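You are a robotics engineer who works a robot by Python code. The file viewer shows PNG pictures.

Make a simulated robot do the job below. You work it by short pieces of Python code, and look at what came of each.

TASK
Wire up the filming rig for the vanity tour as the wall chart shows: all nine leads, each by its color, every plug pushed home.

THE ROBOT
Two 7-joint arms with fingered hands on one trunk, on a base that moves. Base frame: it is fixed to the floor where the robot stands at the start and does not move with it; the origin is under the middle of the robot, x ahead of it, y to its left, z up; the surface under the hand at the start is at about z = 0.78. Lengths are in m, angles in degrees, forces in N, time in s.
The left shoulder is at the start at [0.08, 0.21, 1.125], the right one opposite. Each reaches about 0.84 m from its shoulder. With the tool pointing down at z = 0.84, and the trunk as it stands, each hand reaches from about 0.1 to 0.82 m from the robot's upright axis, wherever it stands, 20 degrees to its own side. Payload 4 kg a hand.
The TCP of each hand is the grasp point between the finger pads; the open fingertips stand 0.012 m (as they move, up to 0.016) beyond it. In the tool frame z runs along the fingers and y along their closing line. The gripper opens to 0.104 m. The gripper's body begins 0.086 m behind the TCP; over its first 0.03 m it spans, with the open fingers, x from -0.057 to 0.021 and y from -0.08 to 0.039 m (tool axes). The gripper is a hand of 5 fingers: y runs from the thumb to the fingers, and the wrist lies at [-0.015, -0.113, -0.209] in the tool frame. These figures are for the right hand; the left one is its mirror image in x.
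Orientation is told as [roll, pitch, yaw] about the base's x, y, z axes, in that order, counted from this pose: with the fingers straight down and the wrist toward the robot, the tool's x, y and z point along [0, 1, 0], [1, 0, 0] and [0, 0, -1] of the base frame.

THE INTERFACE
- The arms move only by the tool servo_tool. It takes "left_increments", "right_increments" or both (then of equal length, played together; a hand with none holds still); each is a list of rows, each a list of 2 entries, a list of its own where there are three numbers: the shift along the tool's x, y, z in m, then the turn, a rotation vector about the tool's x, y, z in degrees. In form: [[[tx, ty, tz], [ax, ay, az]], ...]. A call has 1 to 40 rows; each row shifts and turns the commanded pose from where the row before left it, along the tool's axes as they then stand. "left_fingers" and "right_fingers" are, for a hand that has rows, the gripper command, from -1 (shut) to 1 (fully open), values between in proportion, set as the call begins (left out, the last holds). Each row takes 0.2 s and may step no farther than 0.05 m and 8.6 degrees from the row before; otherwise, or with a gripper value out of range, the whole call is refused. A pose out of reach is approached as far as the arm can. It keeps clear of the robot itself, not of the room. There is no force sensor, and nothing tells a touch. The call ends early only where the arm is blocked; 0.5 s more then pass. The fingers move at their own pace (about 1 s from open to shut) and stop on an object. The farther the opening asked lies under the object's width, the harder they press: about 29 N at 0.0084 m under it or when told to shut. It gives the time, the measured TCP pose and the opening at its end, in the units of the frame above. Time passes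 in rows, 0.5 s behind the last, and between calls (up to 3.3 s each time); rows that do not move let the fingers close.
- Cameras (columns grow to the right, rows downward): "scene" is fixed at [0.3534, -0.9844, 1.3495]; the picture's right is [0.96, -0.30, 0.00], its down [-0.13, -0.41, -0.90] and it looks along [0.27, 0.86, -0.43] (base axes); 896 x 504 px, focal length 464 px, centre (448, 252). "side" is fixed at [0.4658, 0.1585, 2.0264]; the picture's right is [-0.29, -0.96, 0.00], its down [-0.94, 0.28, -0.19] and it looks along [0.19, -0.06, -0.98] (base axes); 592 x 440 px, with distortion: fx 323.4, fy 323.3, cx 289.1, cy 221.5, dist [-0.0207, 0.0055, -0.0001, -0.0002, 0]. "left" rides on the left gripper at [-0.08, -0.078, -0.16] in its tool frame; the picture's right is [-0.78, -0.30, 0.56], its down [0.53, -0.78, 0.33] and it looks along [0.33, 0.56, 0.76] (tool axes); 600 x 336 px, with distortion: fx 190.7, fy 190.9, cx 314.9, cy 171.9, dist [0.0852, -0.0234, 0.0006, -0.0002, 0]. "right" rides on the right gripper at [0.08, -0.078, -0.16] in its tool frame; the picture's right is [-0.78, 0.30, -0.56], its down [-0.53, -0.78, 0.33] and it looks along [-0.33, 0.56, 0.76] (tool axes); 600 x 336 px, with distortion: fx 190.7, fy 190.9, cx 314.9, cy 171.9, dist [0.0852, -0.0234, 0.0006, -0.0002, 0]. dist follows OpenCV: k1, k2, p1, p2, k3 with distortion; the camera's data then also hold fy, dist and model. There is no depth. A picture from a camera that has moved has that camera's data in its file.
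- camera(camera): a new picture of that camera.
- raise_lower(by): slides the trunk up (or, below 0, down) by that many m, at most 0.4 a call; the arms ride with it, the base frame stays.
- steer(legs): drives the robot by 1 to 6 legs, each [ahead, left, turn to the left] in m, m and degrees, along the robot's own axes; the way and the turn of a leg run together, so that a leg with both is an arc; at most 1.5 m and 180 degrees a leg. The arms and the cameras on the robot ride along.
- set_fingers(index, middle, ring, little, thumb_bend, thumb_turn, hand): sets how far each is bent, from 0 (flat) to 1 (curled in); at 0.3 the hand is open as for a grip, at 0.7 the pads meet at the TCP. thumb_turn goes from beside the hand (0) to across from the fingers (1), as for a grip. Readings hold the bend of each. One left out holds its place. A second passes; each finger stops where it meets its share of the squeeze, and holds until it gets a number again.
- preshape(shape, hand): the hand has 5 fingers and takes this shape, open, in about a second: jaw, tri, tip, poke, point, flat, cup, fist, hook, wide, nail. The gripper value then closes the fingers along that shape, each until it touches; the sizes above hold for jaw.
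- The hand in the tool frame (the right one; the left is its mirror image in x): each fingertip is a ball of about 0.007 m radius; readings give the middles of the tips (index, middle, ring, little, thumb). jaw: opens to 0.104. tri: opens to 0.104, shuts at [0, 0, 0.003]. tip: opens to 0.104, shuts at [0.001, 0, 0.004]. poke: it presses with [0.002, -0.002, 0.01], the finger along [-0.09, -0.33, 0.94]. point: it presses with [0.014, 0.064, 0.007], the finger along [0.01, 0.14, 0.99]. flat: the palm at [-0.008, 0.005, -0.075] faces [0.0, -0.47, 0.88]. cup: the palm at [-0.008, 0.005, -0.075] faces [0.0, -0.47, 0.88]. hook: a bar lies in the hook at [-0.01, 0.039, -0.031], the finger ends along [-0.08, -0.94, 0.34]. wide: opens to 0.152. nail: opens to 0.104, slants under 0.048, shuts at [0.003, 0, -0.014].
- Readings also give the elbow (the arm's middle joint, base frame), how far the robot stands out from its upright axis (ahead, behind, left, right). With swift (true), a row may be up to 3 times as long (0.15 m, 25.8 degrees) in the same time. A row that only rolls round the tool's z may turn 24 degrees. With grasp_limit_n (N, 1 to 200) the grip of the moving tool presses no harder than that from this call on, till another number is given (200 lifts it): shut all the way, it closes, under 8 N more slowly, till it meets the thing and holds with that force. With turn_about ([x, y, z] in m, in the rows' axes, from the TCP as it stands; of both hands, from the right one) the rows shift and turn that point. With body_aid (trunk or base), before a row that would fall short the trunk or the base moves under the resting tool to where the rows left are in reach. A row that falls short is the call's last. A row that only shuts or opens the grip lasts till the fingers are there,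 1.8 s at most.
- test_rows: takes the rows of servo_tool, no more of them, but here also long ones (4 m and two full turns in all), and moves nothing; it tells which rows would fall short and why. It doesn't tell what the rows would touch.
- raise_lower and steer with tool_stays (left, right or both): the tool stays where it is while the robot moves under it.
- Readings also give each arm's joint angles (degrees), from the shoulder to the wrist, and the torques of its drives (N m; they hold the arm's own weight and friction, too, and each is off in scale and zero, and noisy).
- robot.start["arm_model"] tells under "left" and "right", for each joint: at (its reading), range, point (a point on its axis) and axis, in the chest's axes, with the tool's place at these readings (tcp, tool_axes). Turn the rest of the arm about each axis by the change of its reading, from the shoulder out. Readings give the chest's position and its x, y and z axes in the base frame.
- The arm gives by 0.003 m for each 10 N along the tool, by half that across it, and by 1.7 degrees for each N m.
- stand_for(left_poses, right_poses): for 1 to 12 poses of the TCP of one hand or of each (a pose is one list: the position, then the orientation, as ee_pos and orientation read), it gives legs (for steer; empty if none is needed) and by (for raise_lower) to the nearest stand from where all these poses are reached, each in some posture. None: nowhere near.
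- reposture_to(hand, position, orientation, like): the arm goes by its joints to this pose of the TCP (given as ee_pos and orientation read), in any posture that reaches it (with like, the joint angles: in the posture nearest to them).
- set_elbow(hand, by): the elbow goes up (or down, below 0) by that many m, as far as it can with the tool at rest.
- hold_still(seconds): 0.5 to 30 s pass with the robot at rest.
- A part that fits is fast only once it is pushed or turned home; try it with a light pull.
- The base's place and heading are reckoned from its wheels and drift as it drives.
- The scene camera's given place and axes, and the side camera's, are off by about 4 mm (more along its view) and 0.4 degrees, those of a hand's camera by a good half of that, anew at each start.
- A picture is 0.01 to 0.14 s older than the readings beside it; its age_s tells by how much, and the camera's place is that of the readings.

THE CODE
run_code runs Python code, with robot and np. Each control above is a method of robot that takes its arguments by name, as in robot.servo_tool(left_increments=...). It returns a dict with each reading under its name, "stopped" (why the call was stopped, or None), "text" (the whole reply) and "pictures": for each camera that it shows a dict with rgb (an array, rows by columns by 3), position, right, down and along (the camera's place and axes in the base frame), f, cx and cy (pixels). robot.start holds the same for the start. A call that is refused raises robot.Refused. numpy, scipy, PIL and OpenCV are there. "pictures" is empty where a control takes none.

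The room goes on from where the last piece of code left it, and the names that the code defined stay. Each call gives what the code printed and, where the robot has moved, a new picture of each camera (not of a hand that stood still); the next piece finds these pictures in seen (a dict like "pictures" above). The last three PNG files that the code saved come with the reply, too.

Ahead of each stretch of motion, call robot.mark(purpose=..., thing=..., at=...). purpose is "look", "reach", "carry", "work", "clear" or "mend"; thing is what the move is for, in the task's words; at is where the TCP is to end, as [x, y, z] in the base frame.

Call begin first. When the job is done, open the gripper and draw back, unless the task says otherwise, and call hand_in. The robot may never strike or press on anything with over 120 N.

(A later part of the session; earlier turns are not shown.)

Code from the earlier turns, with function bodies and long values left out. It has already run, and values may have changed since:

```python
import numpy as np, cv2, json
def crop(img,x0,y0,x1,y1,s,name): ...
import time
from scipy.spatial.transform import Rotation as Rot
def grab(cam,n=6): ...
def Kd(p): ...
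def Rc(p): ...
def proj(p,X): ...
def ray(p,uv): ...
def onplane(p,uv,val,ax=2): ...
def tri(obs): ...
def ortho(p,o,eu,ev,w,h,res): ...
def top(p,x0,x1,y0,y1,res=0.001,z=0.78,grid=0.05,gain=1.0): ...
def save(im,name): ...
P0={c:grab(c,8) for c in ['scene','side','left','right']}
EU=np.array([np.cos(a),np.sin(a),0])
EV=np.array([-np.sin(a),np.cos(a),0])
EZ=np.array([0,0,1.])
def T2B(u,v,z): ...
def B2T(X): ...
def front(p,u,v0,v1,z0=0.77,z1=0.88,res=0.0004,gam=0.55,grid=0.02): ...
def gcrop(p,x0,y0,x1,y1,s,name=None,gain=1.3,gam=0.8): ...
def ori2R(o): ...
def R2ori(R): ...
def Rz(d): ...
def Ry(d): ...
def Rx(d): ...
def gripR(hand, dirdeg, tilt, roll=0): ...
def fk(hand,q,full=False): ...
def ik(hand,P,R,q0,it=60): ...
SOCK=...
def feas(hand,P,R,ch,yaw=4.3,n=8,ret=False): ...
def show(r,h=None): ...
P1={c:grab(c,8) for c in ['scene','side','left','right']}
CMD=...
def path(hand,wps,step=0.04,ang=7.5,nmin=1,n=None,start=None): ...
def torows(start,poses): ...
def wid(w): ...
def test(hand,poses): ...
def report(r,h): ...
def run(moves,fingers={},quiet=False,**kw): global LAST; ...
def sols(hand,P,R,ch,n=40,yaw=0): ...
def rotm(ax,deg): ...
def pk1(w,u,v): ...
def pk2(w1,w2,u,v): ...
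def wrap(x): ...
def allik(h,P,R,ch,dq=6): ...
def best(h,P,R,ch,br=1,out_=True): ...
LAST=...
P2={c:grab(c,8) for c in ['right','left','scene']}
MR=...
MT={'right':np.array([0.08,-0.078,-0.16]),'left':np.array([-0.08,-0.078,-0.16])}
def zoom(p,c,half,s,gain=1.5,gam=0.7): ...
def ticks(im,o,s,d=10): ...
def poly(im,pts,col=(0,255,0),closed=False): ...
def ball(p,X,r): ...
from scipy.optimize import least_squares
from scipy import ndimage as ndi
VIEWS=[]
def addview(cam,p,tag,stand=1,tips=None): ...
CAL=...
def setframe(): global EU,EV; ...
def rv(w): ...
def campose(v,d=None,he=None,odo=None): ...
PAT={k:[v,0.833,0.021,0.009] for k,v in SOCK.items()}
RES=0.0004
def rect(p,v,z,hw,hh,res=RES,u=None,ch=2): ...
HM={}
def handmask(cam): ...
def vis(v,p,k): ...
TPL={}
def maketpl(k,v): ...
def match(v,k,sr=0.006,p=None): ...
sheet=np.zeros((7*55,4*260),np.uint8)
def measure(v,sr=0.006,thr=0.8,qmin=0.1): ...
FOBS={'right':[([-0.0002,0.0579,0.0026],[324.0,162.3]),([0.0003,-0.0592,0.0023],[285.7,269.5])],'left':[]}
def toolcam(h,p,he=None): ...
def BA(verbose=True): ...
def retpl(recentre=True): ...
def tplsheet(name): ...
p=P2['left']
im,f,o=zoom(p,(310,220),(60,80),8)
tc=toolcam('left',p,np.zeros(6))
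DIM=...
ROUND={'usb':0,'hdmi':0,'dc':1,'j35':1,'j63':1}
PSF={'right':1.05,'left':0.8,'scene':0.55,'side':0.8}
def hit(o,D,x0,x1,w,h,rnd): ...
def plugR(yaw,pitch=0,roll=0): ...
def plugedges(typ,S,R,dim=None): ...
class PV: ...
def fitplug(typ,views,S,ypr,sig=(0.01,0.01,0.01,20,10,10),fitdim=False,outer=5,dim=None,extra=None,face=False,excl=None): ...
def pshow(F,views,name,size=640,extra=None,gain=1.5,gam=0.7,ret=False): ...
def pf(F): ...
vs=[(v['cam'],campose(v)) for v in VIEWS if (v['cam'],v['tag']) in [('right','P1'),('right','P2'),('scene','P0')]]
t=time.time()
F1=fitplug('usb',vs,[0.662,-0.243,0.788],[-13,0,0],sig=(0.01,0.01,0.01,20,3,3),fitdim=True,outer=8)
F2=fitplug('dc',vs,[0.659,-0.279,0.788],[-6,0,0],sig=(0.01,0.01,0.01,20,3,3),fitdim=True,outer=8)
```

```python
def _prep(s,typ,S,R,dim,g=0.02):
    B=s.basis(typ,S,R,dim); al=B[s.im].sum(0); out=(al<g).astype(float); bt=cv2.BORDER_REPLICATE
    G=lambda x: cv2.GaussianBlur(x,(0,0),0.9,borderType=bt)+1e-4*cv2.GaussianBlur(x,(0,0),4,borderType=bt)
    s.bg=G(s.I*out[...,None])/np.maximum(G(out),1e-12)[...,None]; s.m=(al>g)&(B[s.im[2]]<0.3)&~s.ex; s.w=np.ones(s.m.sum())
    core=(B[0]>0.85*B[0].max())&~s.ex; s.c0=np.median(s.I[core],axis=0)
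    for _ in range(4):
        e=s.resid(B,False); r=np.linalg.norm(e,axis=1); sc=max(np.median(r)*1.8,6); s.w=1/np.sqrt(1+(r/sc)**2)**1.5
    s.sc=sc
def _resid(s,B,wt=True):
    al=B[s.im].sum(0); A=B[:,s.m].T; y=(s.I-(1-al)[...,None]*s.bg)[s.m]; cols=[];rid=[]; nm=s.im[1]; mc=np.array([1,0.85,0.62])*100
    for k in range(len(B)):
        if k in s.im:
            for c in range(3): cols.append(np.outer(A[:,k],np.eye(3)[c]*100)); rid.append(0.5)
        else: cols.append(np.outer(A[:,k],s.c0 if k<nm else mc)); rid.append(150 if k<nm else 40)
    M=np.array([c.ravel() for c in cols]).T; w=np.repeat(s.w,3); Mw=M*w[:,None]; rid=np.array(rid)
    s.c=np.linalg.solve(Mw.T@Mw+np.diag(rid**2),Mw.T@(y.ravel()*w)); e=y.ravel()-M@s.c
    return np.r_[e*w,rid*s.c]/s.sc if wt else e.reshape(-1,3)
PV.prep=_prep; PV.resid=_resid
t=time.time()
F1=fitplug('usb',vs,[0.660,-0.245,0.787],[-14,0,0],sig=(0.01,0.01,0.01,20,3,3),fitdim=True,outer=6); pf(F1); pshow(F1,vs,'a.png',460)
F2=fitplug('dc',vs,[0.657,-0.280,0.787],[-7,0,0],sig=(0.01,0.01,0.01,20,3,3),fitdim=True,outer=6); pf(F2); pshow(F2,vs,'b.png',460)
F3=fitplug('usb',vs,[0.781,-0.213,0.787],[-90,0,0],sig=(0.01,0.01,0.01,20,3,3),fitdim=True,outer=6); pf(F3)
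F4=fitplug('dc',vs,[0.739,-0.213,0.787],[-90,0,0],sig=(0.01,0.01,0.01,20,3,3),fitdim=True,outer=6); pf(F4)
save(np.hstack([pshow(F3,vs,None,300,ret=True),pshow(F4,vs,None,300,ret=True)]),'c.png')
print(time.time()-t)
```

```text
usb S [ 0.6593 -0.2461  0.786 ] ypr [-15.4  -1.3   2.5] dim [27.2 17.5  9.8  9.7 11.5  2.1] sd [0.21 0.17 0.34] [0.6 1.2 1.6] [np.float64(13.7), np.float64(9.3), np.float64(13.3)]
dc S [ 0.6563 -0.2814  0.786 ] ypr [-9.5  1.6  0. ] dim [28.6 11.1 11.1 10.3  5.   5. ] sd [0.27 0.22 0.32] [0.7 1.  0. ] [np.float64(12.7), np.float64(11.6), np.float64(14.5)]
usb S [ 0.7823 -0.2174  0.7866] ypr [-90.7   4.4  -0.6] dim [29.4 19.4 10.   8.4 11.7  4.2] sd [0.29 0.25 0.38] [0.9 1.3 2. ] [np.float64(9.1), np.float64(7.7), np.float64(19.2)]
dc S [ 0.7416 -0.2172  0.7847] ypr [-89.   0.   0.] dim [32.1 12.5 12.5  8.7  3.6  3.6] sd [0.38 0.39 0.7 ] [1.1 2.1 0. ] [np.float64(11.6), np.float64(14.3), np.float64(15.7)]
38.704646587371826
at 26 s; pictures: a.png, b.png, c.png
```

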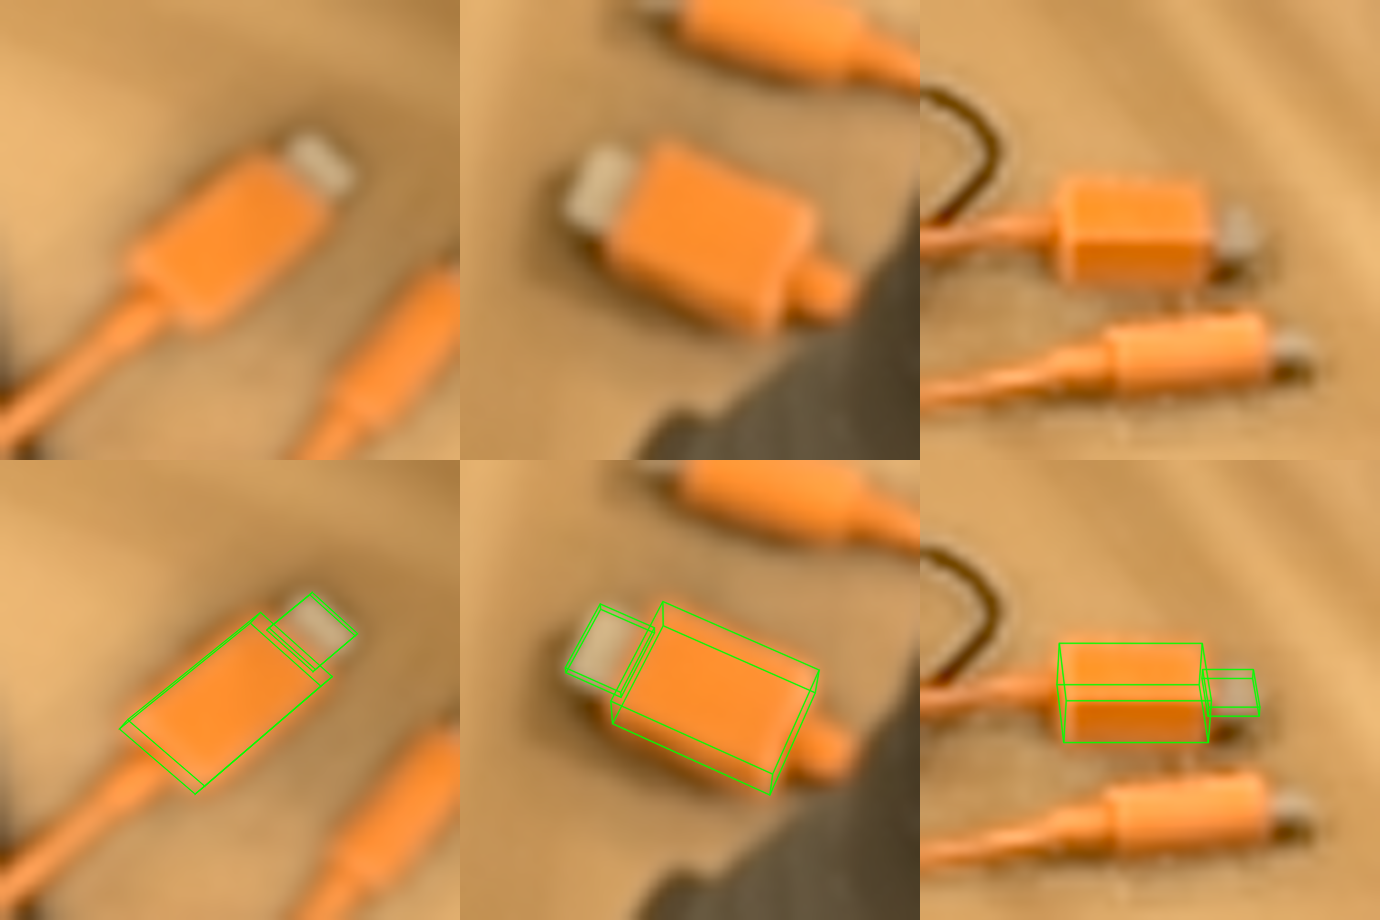

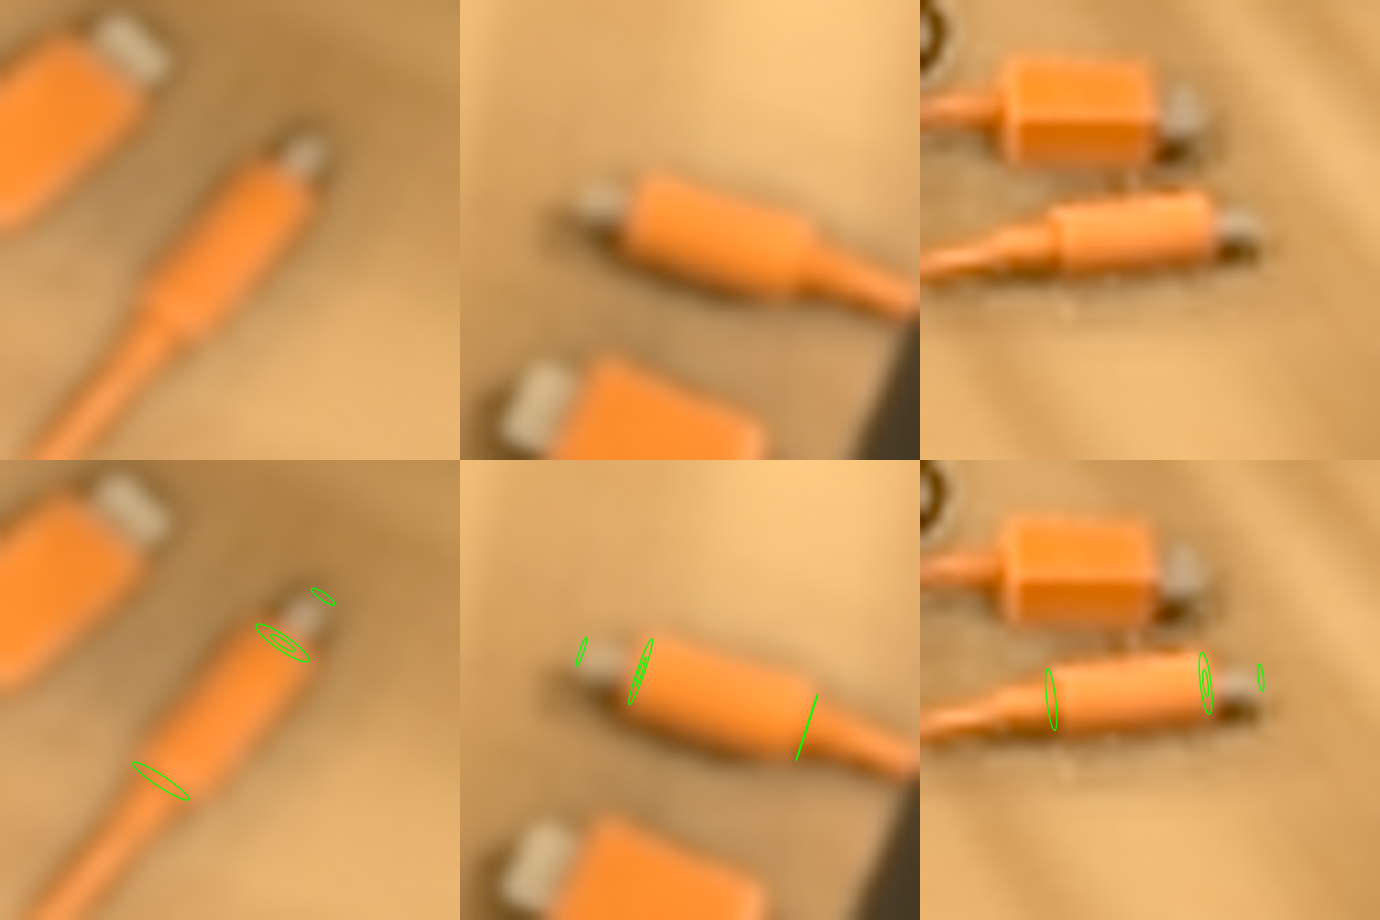

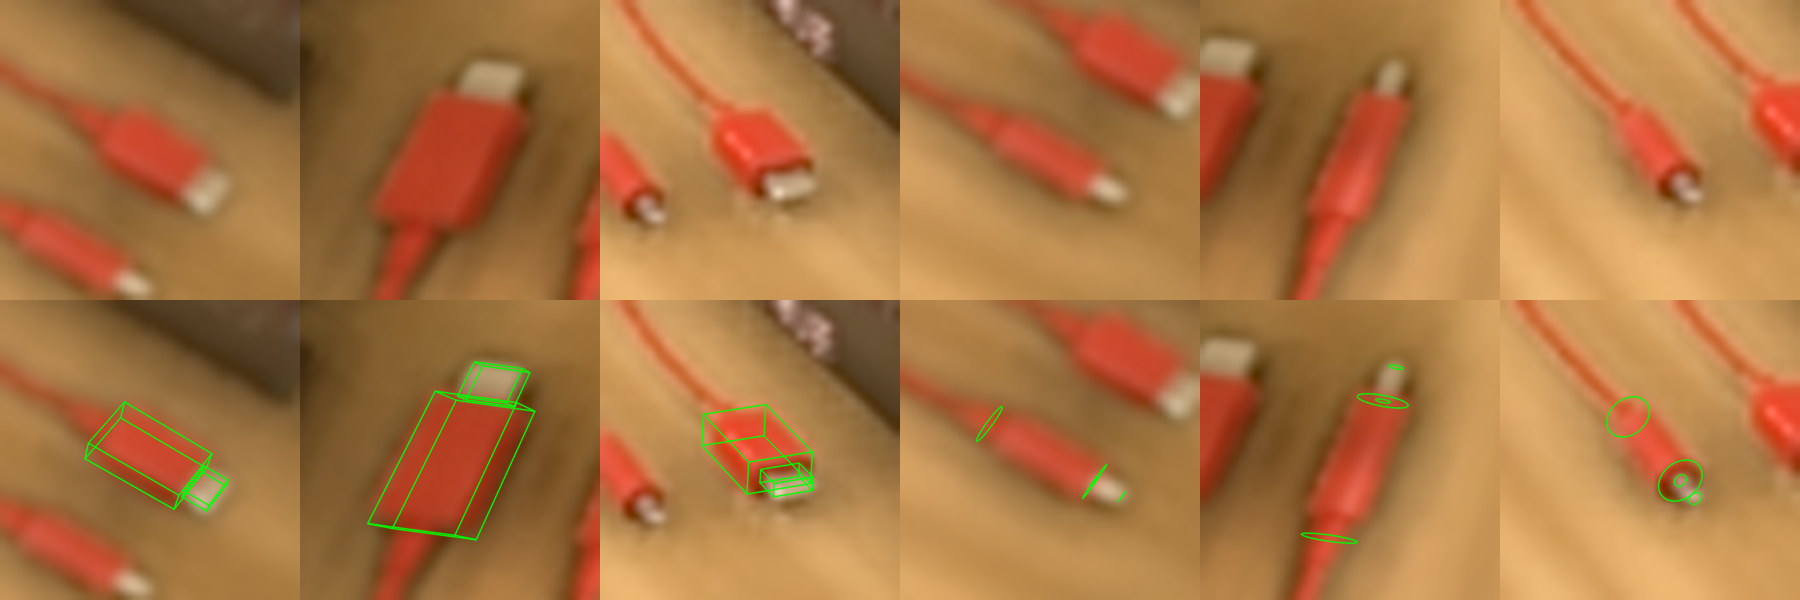

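```python
DIM['usb']=[0.027,0.0175,0.0105,0.009,0.012,0.0045]; DIM['dc']=[0.028,0.0115,0.0115,0.0095,0.0055,0.0055]
ZT=0.781
def grasp_pose(h,S,yaw,back=0.016,tilt=30,zc=None,tipz=0.006):
    R=gripR(h,yaw,tilt); c=np.array(S)-back*np.array([np.cos(np.radians(yaw)),np.sin(np.radians(yaw)),0]); c[2]=ZT+0.0078 if zc is None else zc
    return c-R@[0,0,tipz],R
Pg,Rg=grasp_pose('right',[0.6595,-0.2457,0.7865],-14.5)
ps=path('right',[(Pg+[0,0,0.018],Rg)],step=0.025)
print(len(ps),test('right',ps)[:200])
robot.mark(purpose='reach',thing='orange lead, flat plug',at=Pg.tolist())
r=run({'right':ps},{'right':wid(0.032)})
print(r['pictures'].keys(), r['right_bend'], r['right_fingertips'])
def look(cam,tag,n=6,loc=True,skip=()):
    v=addview(cam,grab(cam,n),tag); v['skip']=skip
    if loc: localize(v)
    return v
def localize(v,sr=0.006,verbose=True):
    for it in range(2):
        measure(v,sr if it==0 else 0.003,0.8)
        if not v['obs']: print('no labels'); return
        X=np.array([T2B(CAL['uf'],*PAT[k][:2]) for k in v['obs']]); ob=np.array(list(v['obs'].values()))
        def res(d):
            e=(proj(campose(v,d),X)-ob).ravel()/0.15
            return np.r_[np.sign(e)*np.sqrt(8*(np.sqrt(1+e*e/4)-1)+1e-12),d/np.r_[[0.001]*3,[np.radians(0.1)]*3]]
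        s=least_squares(res,v['d']+1e-6,x_scale=1e-3,method='lm'); v['d']=s.x
    e=proj(campose(v),X)-ob; sd=np.sqrt(np.diag(np.linalg.inv(s.jac.T@s.jac)))
    if verbose: print('loc',v['cam'],v['tag'],list(v['obs']),'rms %.2f'%np.sqrt((e**2).mean()),'d',np.round(v['d'][:3]*1e3,1),np.round(np.degrees(v['d'][3:]),2),'sd',np.round(sd[:3]*1e3,2))
def tcp_of(v):
    p=campose(v); t=toolcam(v['cam'],v['raw']); R=Rc(p).T@Rc(t); return p['position']-R@t['position'],R
def cmp(v):
    P,R=tcp_of(v); h=v['cam']; rd=v['read']
    Pf,Rf=fk(h,rd[h+'_joint angles']); Pf=np.array(rd['chest position'])+np.array(rd['chest axes']).T@Pf
    Rr=Rc(v['raw']).T@MR[h]; Pc=v['raw']['position']-Rr@MT[h]
    print('vision-cmd',np.round((P-v['cmd'][0])*1e3,1),np.round(np.degrees(Rot.from_matrix(R@v['cmd'][1].T).as_rotvec()),2),'read-cmd',np.round((np.array(rd[h+'_ee_pos'])-v['cmd'][0])*1e3,1),'cam-cmd',np.round((Pc-v['cmd'][0])*1e3,1),'fk-cmd',np.round((Pf-v['cmd'][0])*1e3,1))
v=look('right','hov1'); cmp(v)
p=campose(v); im,f,o=zoom(p,(310,215),(45,45),12); tc=toolcam('right',p)
for k in (0,4): poly(im,f(ball(tc,np.array(LAST['right_fingertips'][k]),0.007)))
for e in plugedges('usb',np.array([0.6595,-0.2457,0.7865]),plugR(-14.5)): poly(im,f(proj(p,e)))
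ticks(im,o,12); save(im,'a.png')
sc=grab('scene',6); gcrop(sc,420,270,530,365,11,'b.png',gain=1.8,gam=0.7)
```

```text
5 every row is in reach
right fingertips at the last pose, as now bent (base frame): [[0.628, -0.297, 0.81], [0.612, -0.229, 0.848], [0.595, -0.222, 0.847], [0.583, -0.218, 0.847], [0.657, -0.183, 0.81]
right t 29.5 stop None pos [ 0.6412 -0.2412  0.8129] err mm [ 0.1 -0.3  0.9] rot err [ 0.05  0.19 -0.1 ] w 0.0317
   q [3.7, 83.9, -132.3, 93.6, -110.4, 93.9, 34.4] elbow [0.5972, -0.3256, 1.1857] chest [0.2245, -0.0802, 1.1999] tips [0.0018, 0.0138, 0.002] [0.001, -0.0224, 0.0016]
dict_keys([]) [0.66, 0.94, 0.96, 0.97, 0.57, 1.0] [[0.0018, 0.0138, 0.002], [-0.0093, -0.0037, -0.0483], [-0.0251, -0.0069, -0.0563], [-0.0366, -0.0078, -0.0629], [0.001, -0.0224, 0.0016]]
loc right hov1 ['E', 'ring', 'recPOW', 'recIN', 'recOUT', 'nRing', 'nRec1', 'nRec2'] rms 0.12 d [ 0.4  1.3 -0.7] [ 0.08  0.   -0.05] sd [0.4  0.26 0.35]
vision-cmd [-0.3  2.   0.5] [ 0.06  0.25 -0.02] read-cmd [ 0.1 -0.3  0.9] cam-cmd [-0.6  0.5  1.3] fk-cmd [-1.1  0.5 -0.1]
at 29 s; pictures: scene, right, side, a.png, b.png
```

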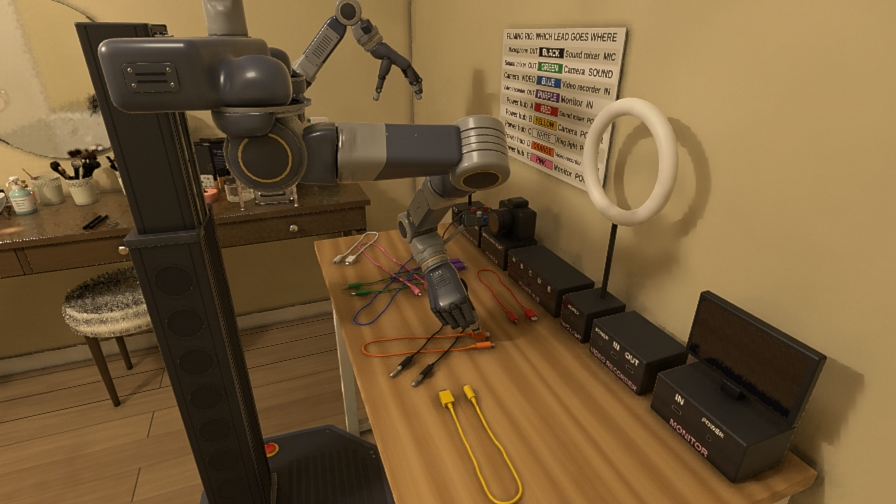

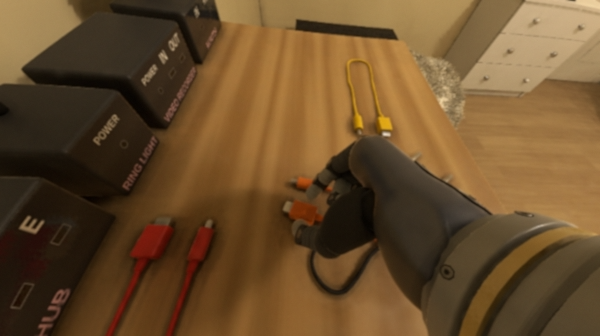

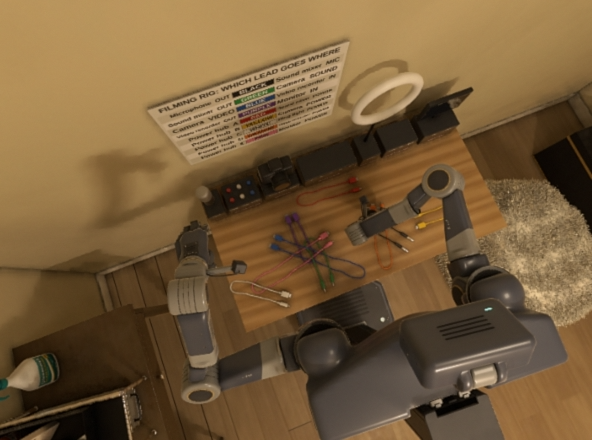

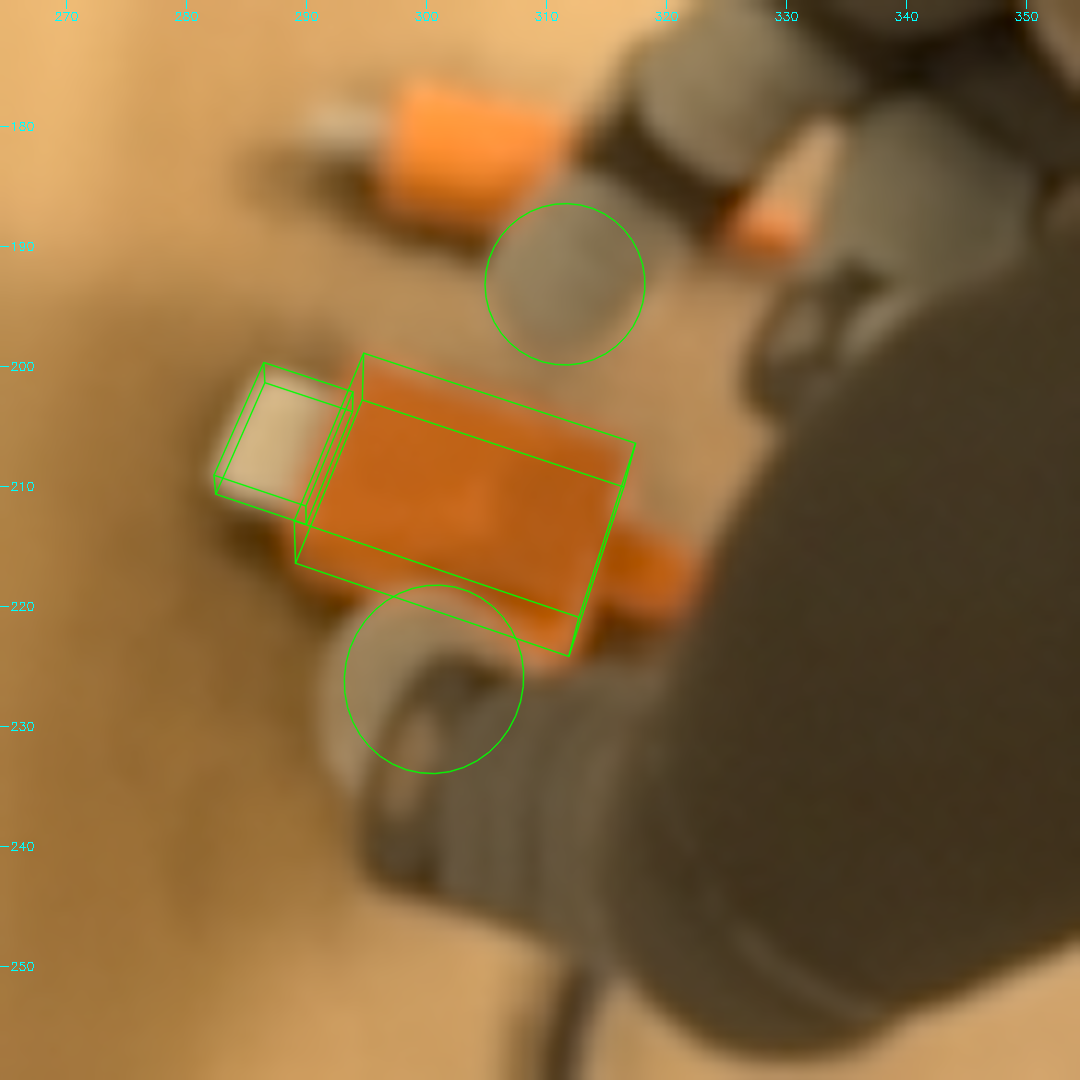

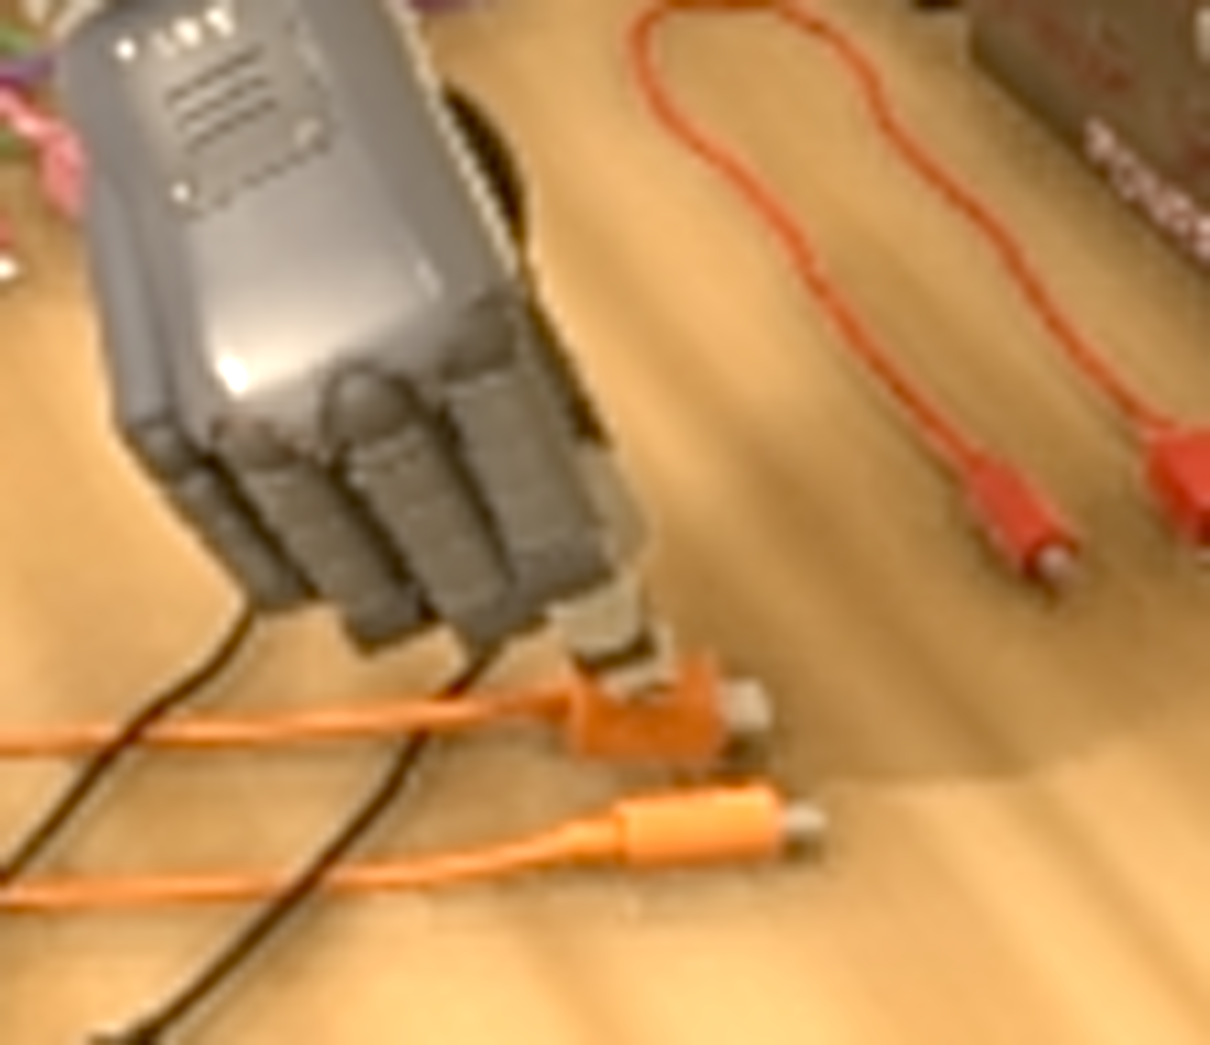

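```python
def tips_now(h):
    r=robot.test_rows(**{h+'_increments':[[[0,0,0],[0,0,0]]]}); return r
r=tips_now('right'); print(r)
print(np.array([CMD['right'][0]+CMD['right'][1]@np.array(t) for t in LAST['right_fingertips']]))
for w in VIEWS[-1:]: pass
BA()
vs=[(w['cam'],campose(w)) for w in VIEWS if (w['cam'],w['tag']) in [('right','hov1'),('right','P2'),('scene','P0')]]
F1=fitplug('usb',vs,[0.660,-0.245,0.787],[-14,0,0],sig=(0.01,0.01,0.01,20,1,1),fitdim=True,outer=5); pf(F1); pshow(F1,vs,'a.png',460)
cmp(VIEWS[-1])
```

```text
{'stopped': None, 'text': 'every row is in reach\nright fingertips at the last pose, as now bent (base frame): [[0.639, -0.255, 0.811], [0.611, -0.229, 0.849], [0.595, -0.222, 0.848], [0.582, -0.218, 0.848], [0.648, -0.22, 0.811]]', 'every row is in reach': '', 'right fingertips at the last pose, as now bent (base frame)': [[0.639, -0.255, 0.811], [0.611, -0.229, 0.849], [0.595, -0.222, 0.848], [0.582, -0.218, 0.848], [0.648, -0.22, 0.811]], 'pictures': {}}
[[ 0.6401 -0.2549  0.8112]
 [ 0.6109 -0.2293  0.8492]
 [ 0.5945 -0.2218  0.8482]
 [ 0.5819 -0.2176  0.8482]
 [ 0.6483 -0.2197  0.8111]]
left P0 10 rms 0.05 max 0.14 camPOW d [-0.2 -0.1 -0.2] [ 0.    0.05 -0.01]
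left P1 13 rms 0.07 max 0.13 camVID d [-0.4 -0.  -0.3] [ 0.    0.07 -0.03]
left P2 11 rms 0.08 max 0.20 A d [0.3 0.  0.2] [-0.01 -0.06  0.01]
right P0 10 rms 0.08 max 0.18 E d [ 0.1  0.1 -0.1] [-0.   -0.01 -0.01]
right P1 10 rms 0.16 max 0.36 B d [-0.1 -0.8 -0. ] [-0.04  0.03  0.04]
right P2 10 rms 0.06 max 0.16 nRec1 d [0.2 0.1 0.7] [-0.01 -0.01 -0.05]
scene P0 18 rms 0.09 max 0.36 camSND d [-0.  0. -0.] [-0.  0.  0.]
right hov1 8 rms 0.04 max 0.09 nRec1 d [ 0.1  0.7 -0.2] [ 0.04  0.01 -0.  ]
uf 0.8095+-0.0011 ang 4.36+-0.13 odo {0: array([-0.0014,  0.    , -0.0004])}
left [ 1.3 -1.2  0.8] [-0.04  0.13  0.11] +- [0.6 0.8 1.1]
right [ 1.   1.7 -0.2] [-0.11  0.14 -0.  ] +- [0.6 0.7 1.3]
scene [-0.2  1.   2. ] [-0.08 -0.08 -0.02] +- [2.9 3.  4.2]
usb S [ 0.6595 -0.2466  0.7861] ypr [-15.4  -0.6   0.7] dim [27.4 17.5 10.5  9.2 11.5  2.1] sd [0.16 0.15 0.29] [0.5 0.7 0.9] [np.float64(9.0), np.float64(13.1), np.float64(11.0)]
vision-cmd [-0.6  1.3  1. ] [0.02 0.26 0.03] read-cmd [ 0.1 -0.3  0.9] cam-cmd [-0.6  0.5  1.3] fk-cmd [-1.1  0.5 -0.1]
at 29 s; pictures: scene, side, a.png
```

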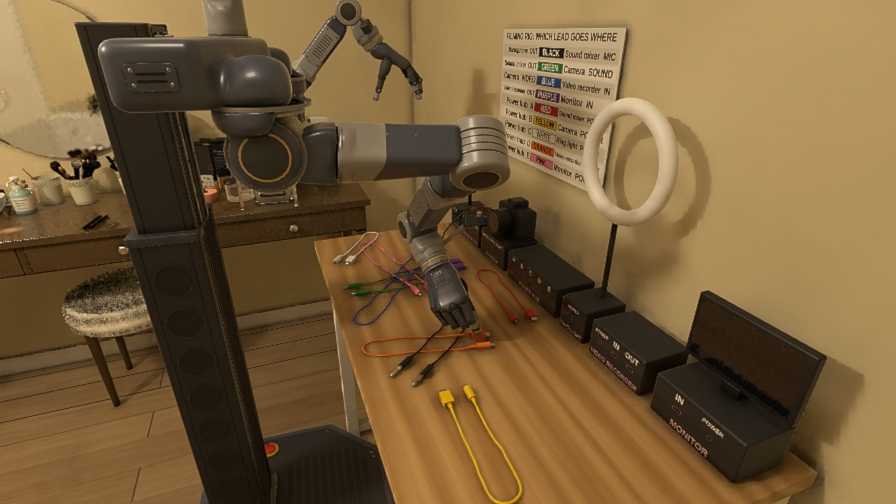

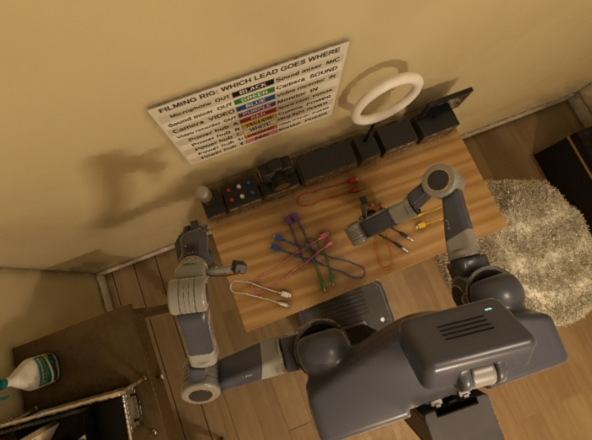

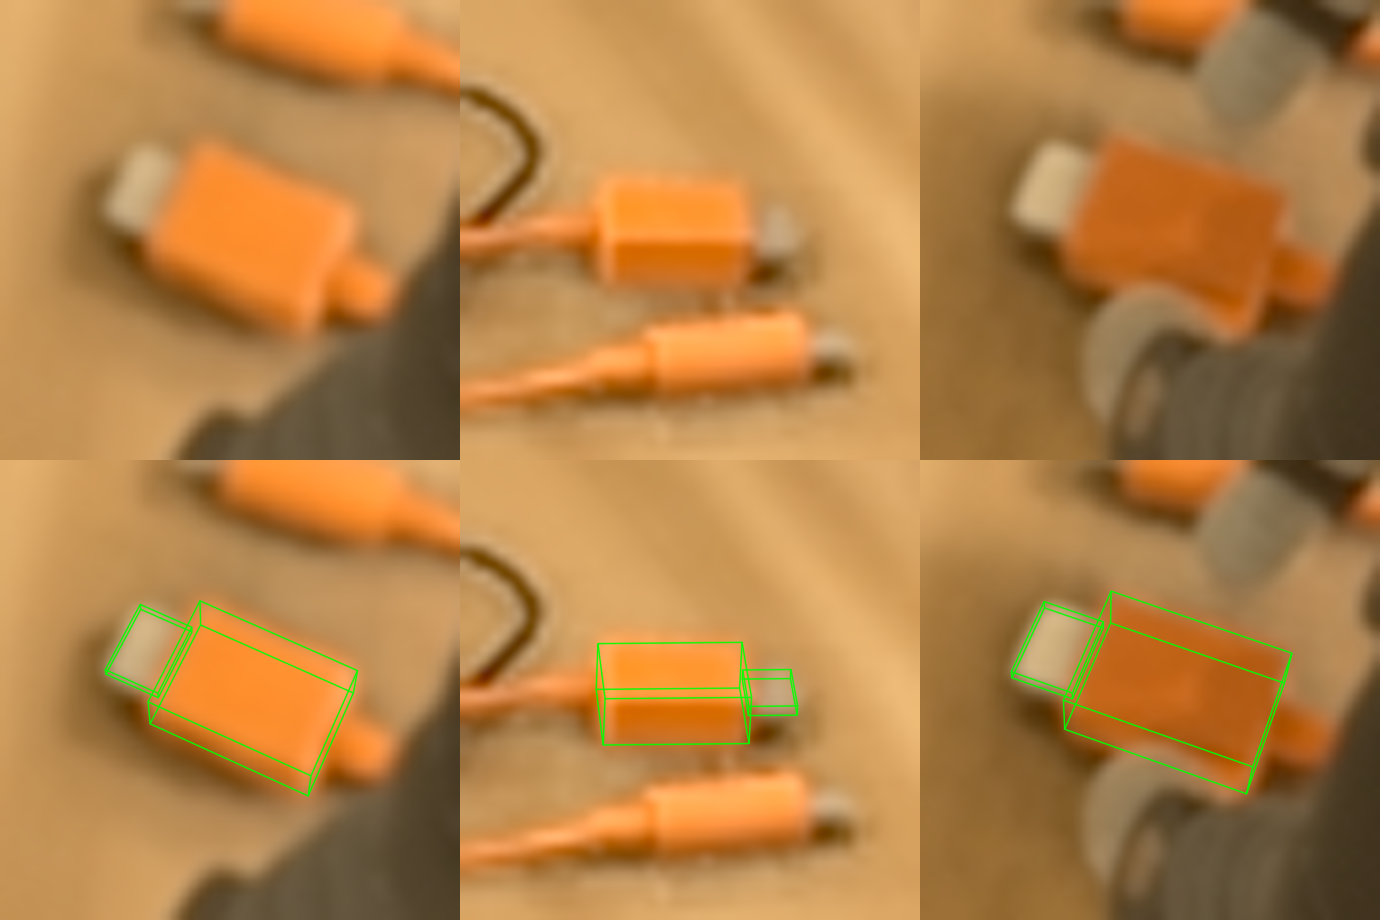

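```python
def grasp_pose(h,S,yaw,back=0.016,tilt=30,zc=None,pc=(0.0014,-0.004,0.002)):
    R=gripR(h,yaw,tilt); c=np.array(S,float)-back*np.array([np.cos(np.radians(yaw)),np.sin(np.radians(yaw)),0]); c[2]=ZT+0.008 if zc is None else zc
    pc=np.array(pc)*([1,1,1] if h=='right' else [-1,1,1])
    return c-R@pc,R
OFF={'right':np.array([-0.0005,0.001,0.0008]),'left':np.zeros(3)}
Pg,Rg=grasp_pose('right',[0.6597,-0.246,0.7865],-14.5); Pg=Pg-OFF['right']
ps=path('right',[(Pg+[0,0,0.012],Rg),(Pg,Rg)],n=4)
robot.mark(purpose='reach',thing='orange lead, flat plug',at=Pg.tolist())
r=run({'right':ps},{'right':wid(0.037)})
print(r['right_bend'])
v=look('right','down1'); cmp(v)
def handview(v,F=None,name='a.png',half=40,s=12):
    h=v['cam']; p=campose(v); tc=toolcam(h,p); im,f,o=zoom(p,proj(tc,[0.01*(1 if h=='right' else -1),0,0.004])[0],(half,half),s); raw=im.copy()
    for k in (0,4): poly(im,f(ball(tc,np.array(v['read'][h+'_fingertips'][k]),0.007)))
    if F is not None:
        for e in plugedges(F['typ'],F['S'],F['R']): poly(im,f(proj(p,e)))
    ticks(im,o,s); save(np.hstack([raw,im]),name)
handview(v,dict(typ='usb',S=np.array([0.6597,-0.246,0.7865]),R=plugR(-14.5)),s=9)
sc=grab('scene',6); gcrop(sc,440,295,510,360,14,'b.png',gain=1.8,gam=0.7)
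```

```text
right t 30.8 stop None pos [ 0.6418 -0.2455  0.7924] err mm [0.2 0.8 3.2] rot err [0.24 0.14 0.1 ] w 0.038
   q [3.7, 81.4, -134.5, 91.3, -112.5, 91.6, 34.6] elbow [0.5994, -0.3255, 1.1719] chest [0.2246, -0.0802, 1.2005] tips [0.0002, 0.0265, 0.0044] [0.0012, -0.0263, 0.0029]
[0.55, 0.93, 0.95, 0.96, 0.56, 1.0]
loc right down1 ['ring', 'recPOW', 'recIN', 'recOUT', 'nRing', 'nRec1', 'nRec2'] rms 0.04 d [-0.9  0.5 -0.1] [-0.05  0.01 -0.01] sd [0.46 0.27 0.39]
vision-cmd [0.1 1.2 3.6] [0.19 0.11 0.09] read-cmd [0.2 0.8 3.2] cam-cmd [1.1 0.8 3.6] fk-cmd [ 0.3 -0.   3. ]
at 31 s; pictures: scene, right, side, a.png, b.png
```

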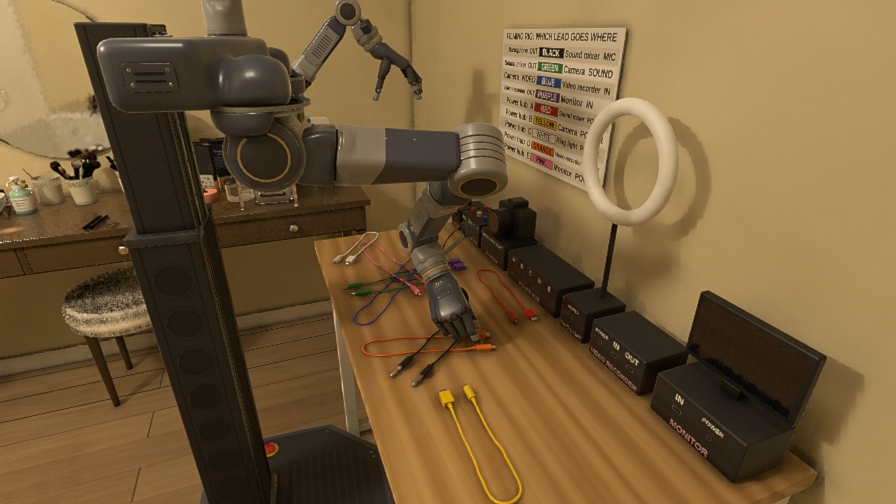

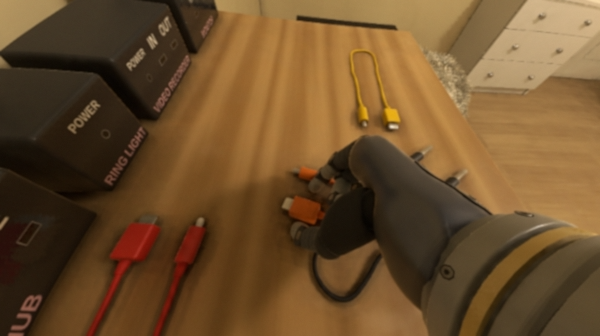

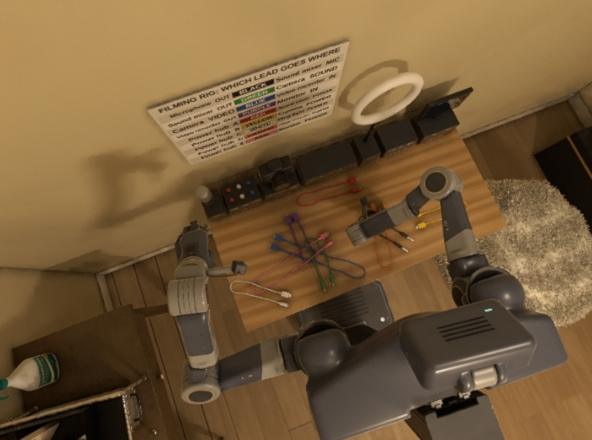

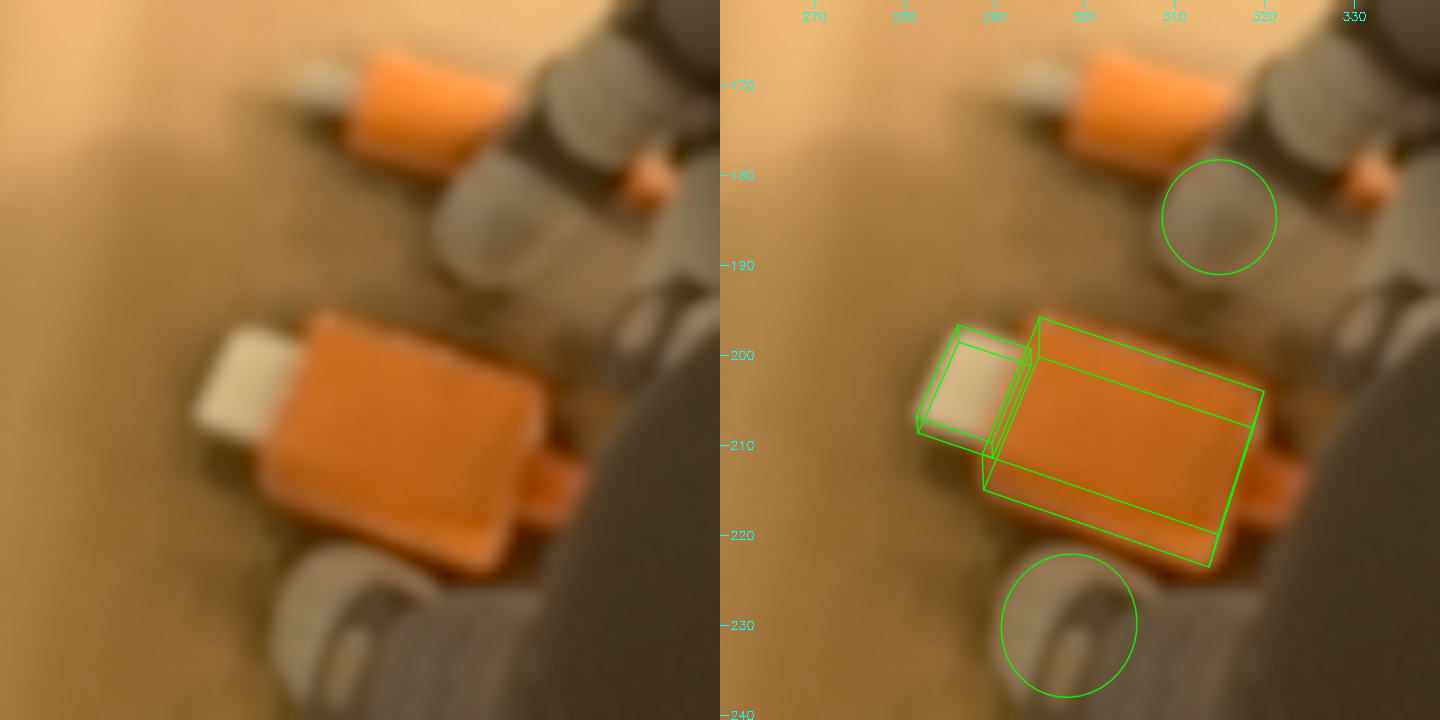

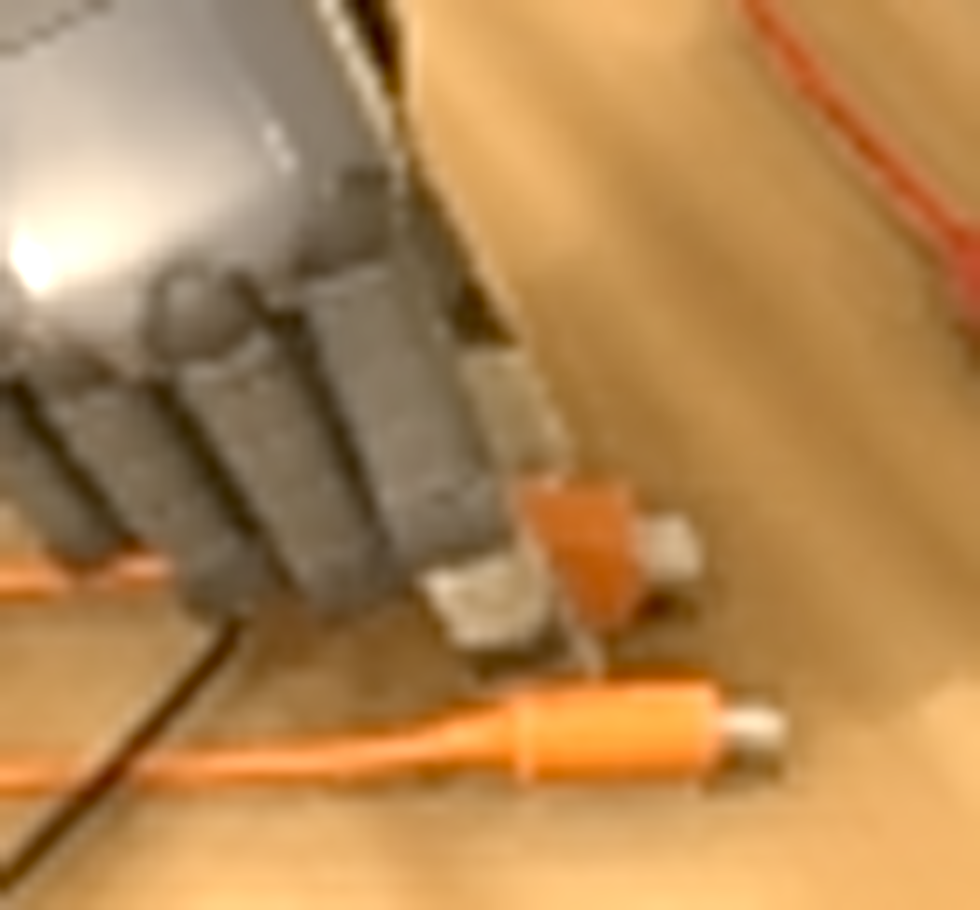

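```python
P,R=CMD['right']; Pn=P+[0,0,0.0025]+R@[0,-0.002,0]
robot.mark(purpose='reach',thing='orange lead, flat plug',at=Pn.tolist())
r=run({'right':[(Pn,R)]*5},{'right':-1})
print(r['right_bend'],r['right_joint torques'])
v=look('right','grip1'); cmp(v)
handview(v,dict(typ='usb',S=np.array([0.6597,-0.246,0.7865]),R=plugR(-14.5)),s=9)
sc=grab('scene',6); gcrop(sc,440,295,510,360,14,'b.png',gain=1.8,gam=0.7)
```

```text
right t 32.3 stop None pos [ 0.6427 -0.2454  0.7936] err mm [ 0.6 -1.   1.9] rot err [0.27 0.24 0.1 ] w 0.013
   q [3.6, 81.5, -134.3, 91.1, -112.2, 91.7, 34.4] elbow [0.6002, -0.3241, 1.1703] chest [0.2238, -0.0797, 1.2003] tips [0.0014, 0.0113, 0.0037] [0.0009, -0.0159, 0.0026]
[0.65, 0.93, 0.95, 0.97, 0.64, 1.0] [-0.06, 10.61, 1.99, 0.49, 0.03, 0.78, -0.04]
loc right grip1 ['ring', 'recPOW', 'recIN', 'recOUT', 'nRing', 'nRec1', 'nRec2'] rms 0.04 d [-0.3  0.4 -0.7] [-0.  0.  0.] sd [0.46 0.27 0.39]
vision-cmd [0.3 0.1 1.2] [0.21 0.23 0.07] read-cmd [ 0.6 -1.   1.9] cam-cmd [ 0.6 -0.3  1.9] fk-cmd [-0.7 -0.6  0.7]
at 32 s; pictures: scene, right, side, a.png, b.png
```

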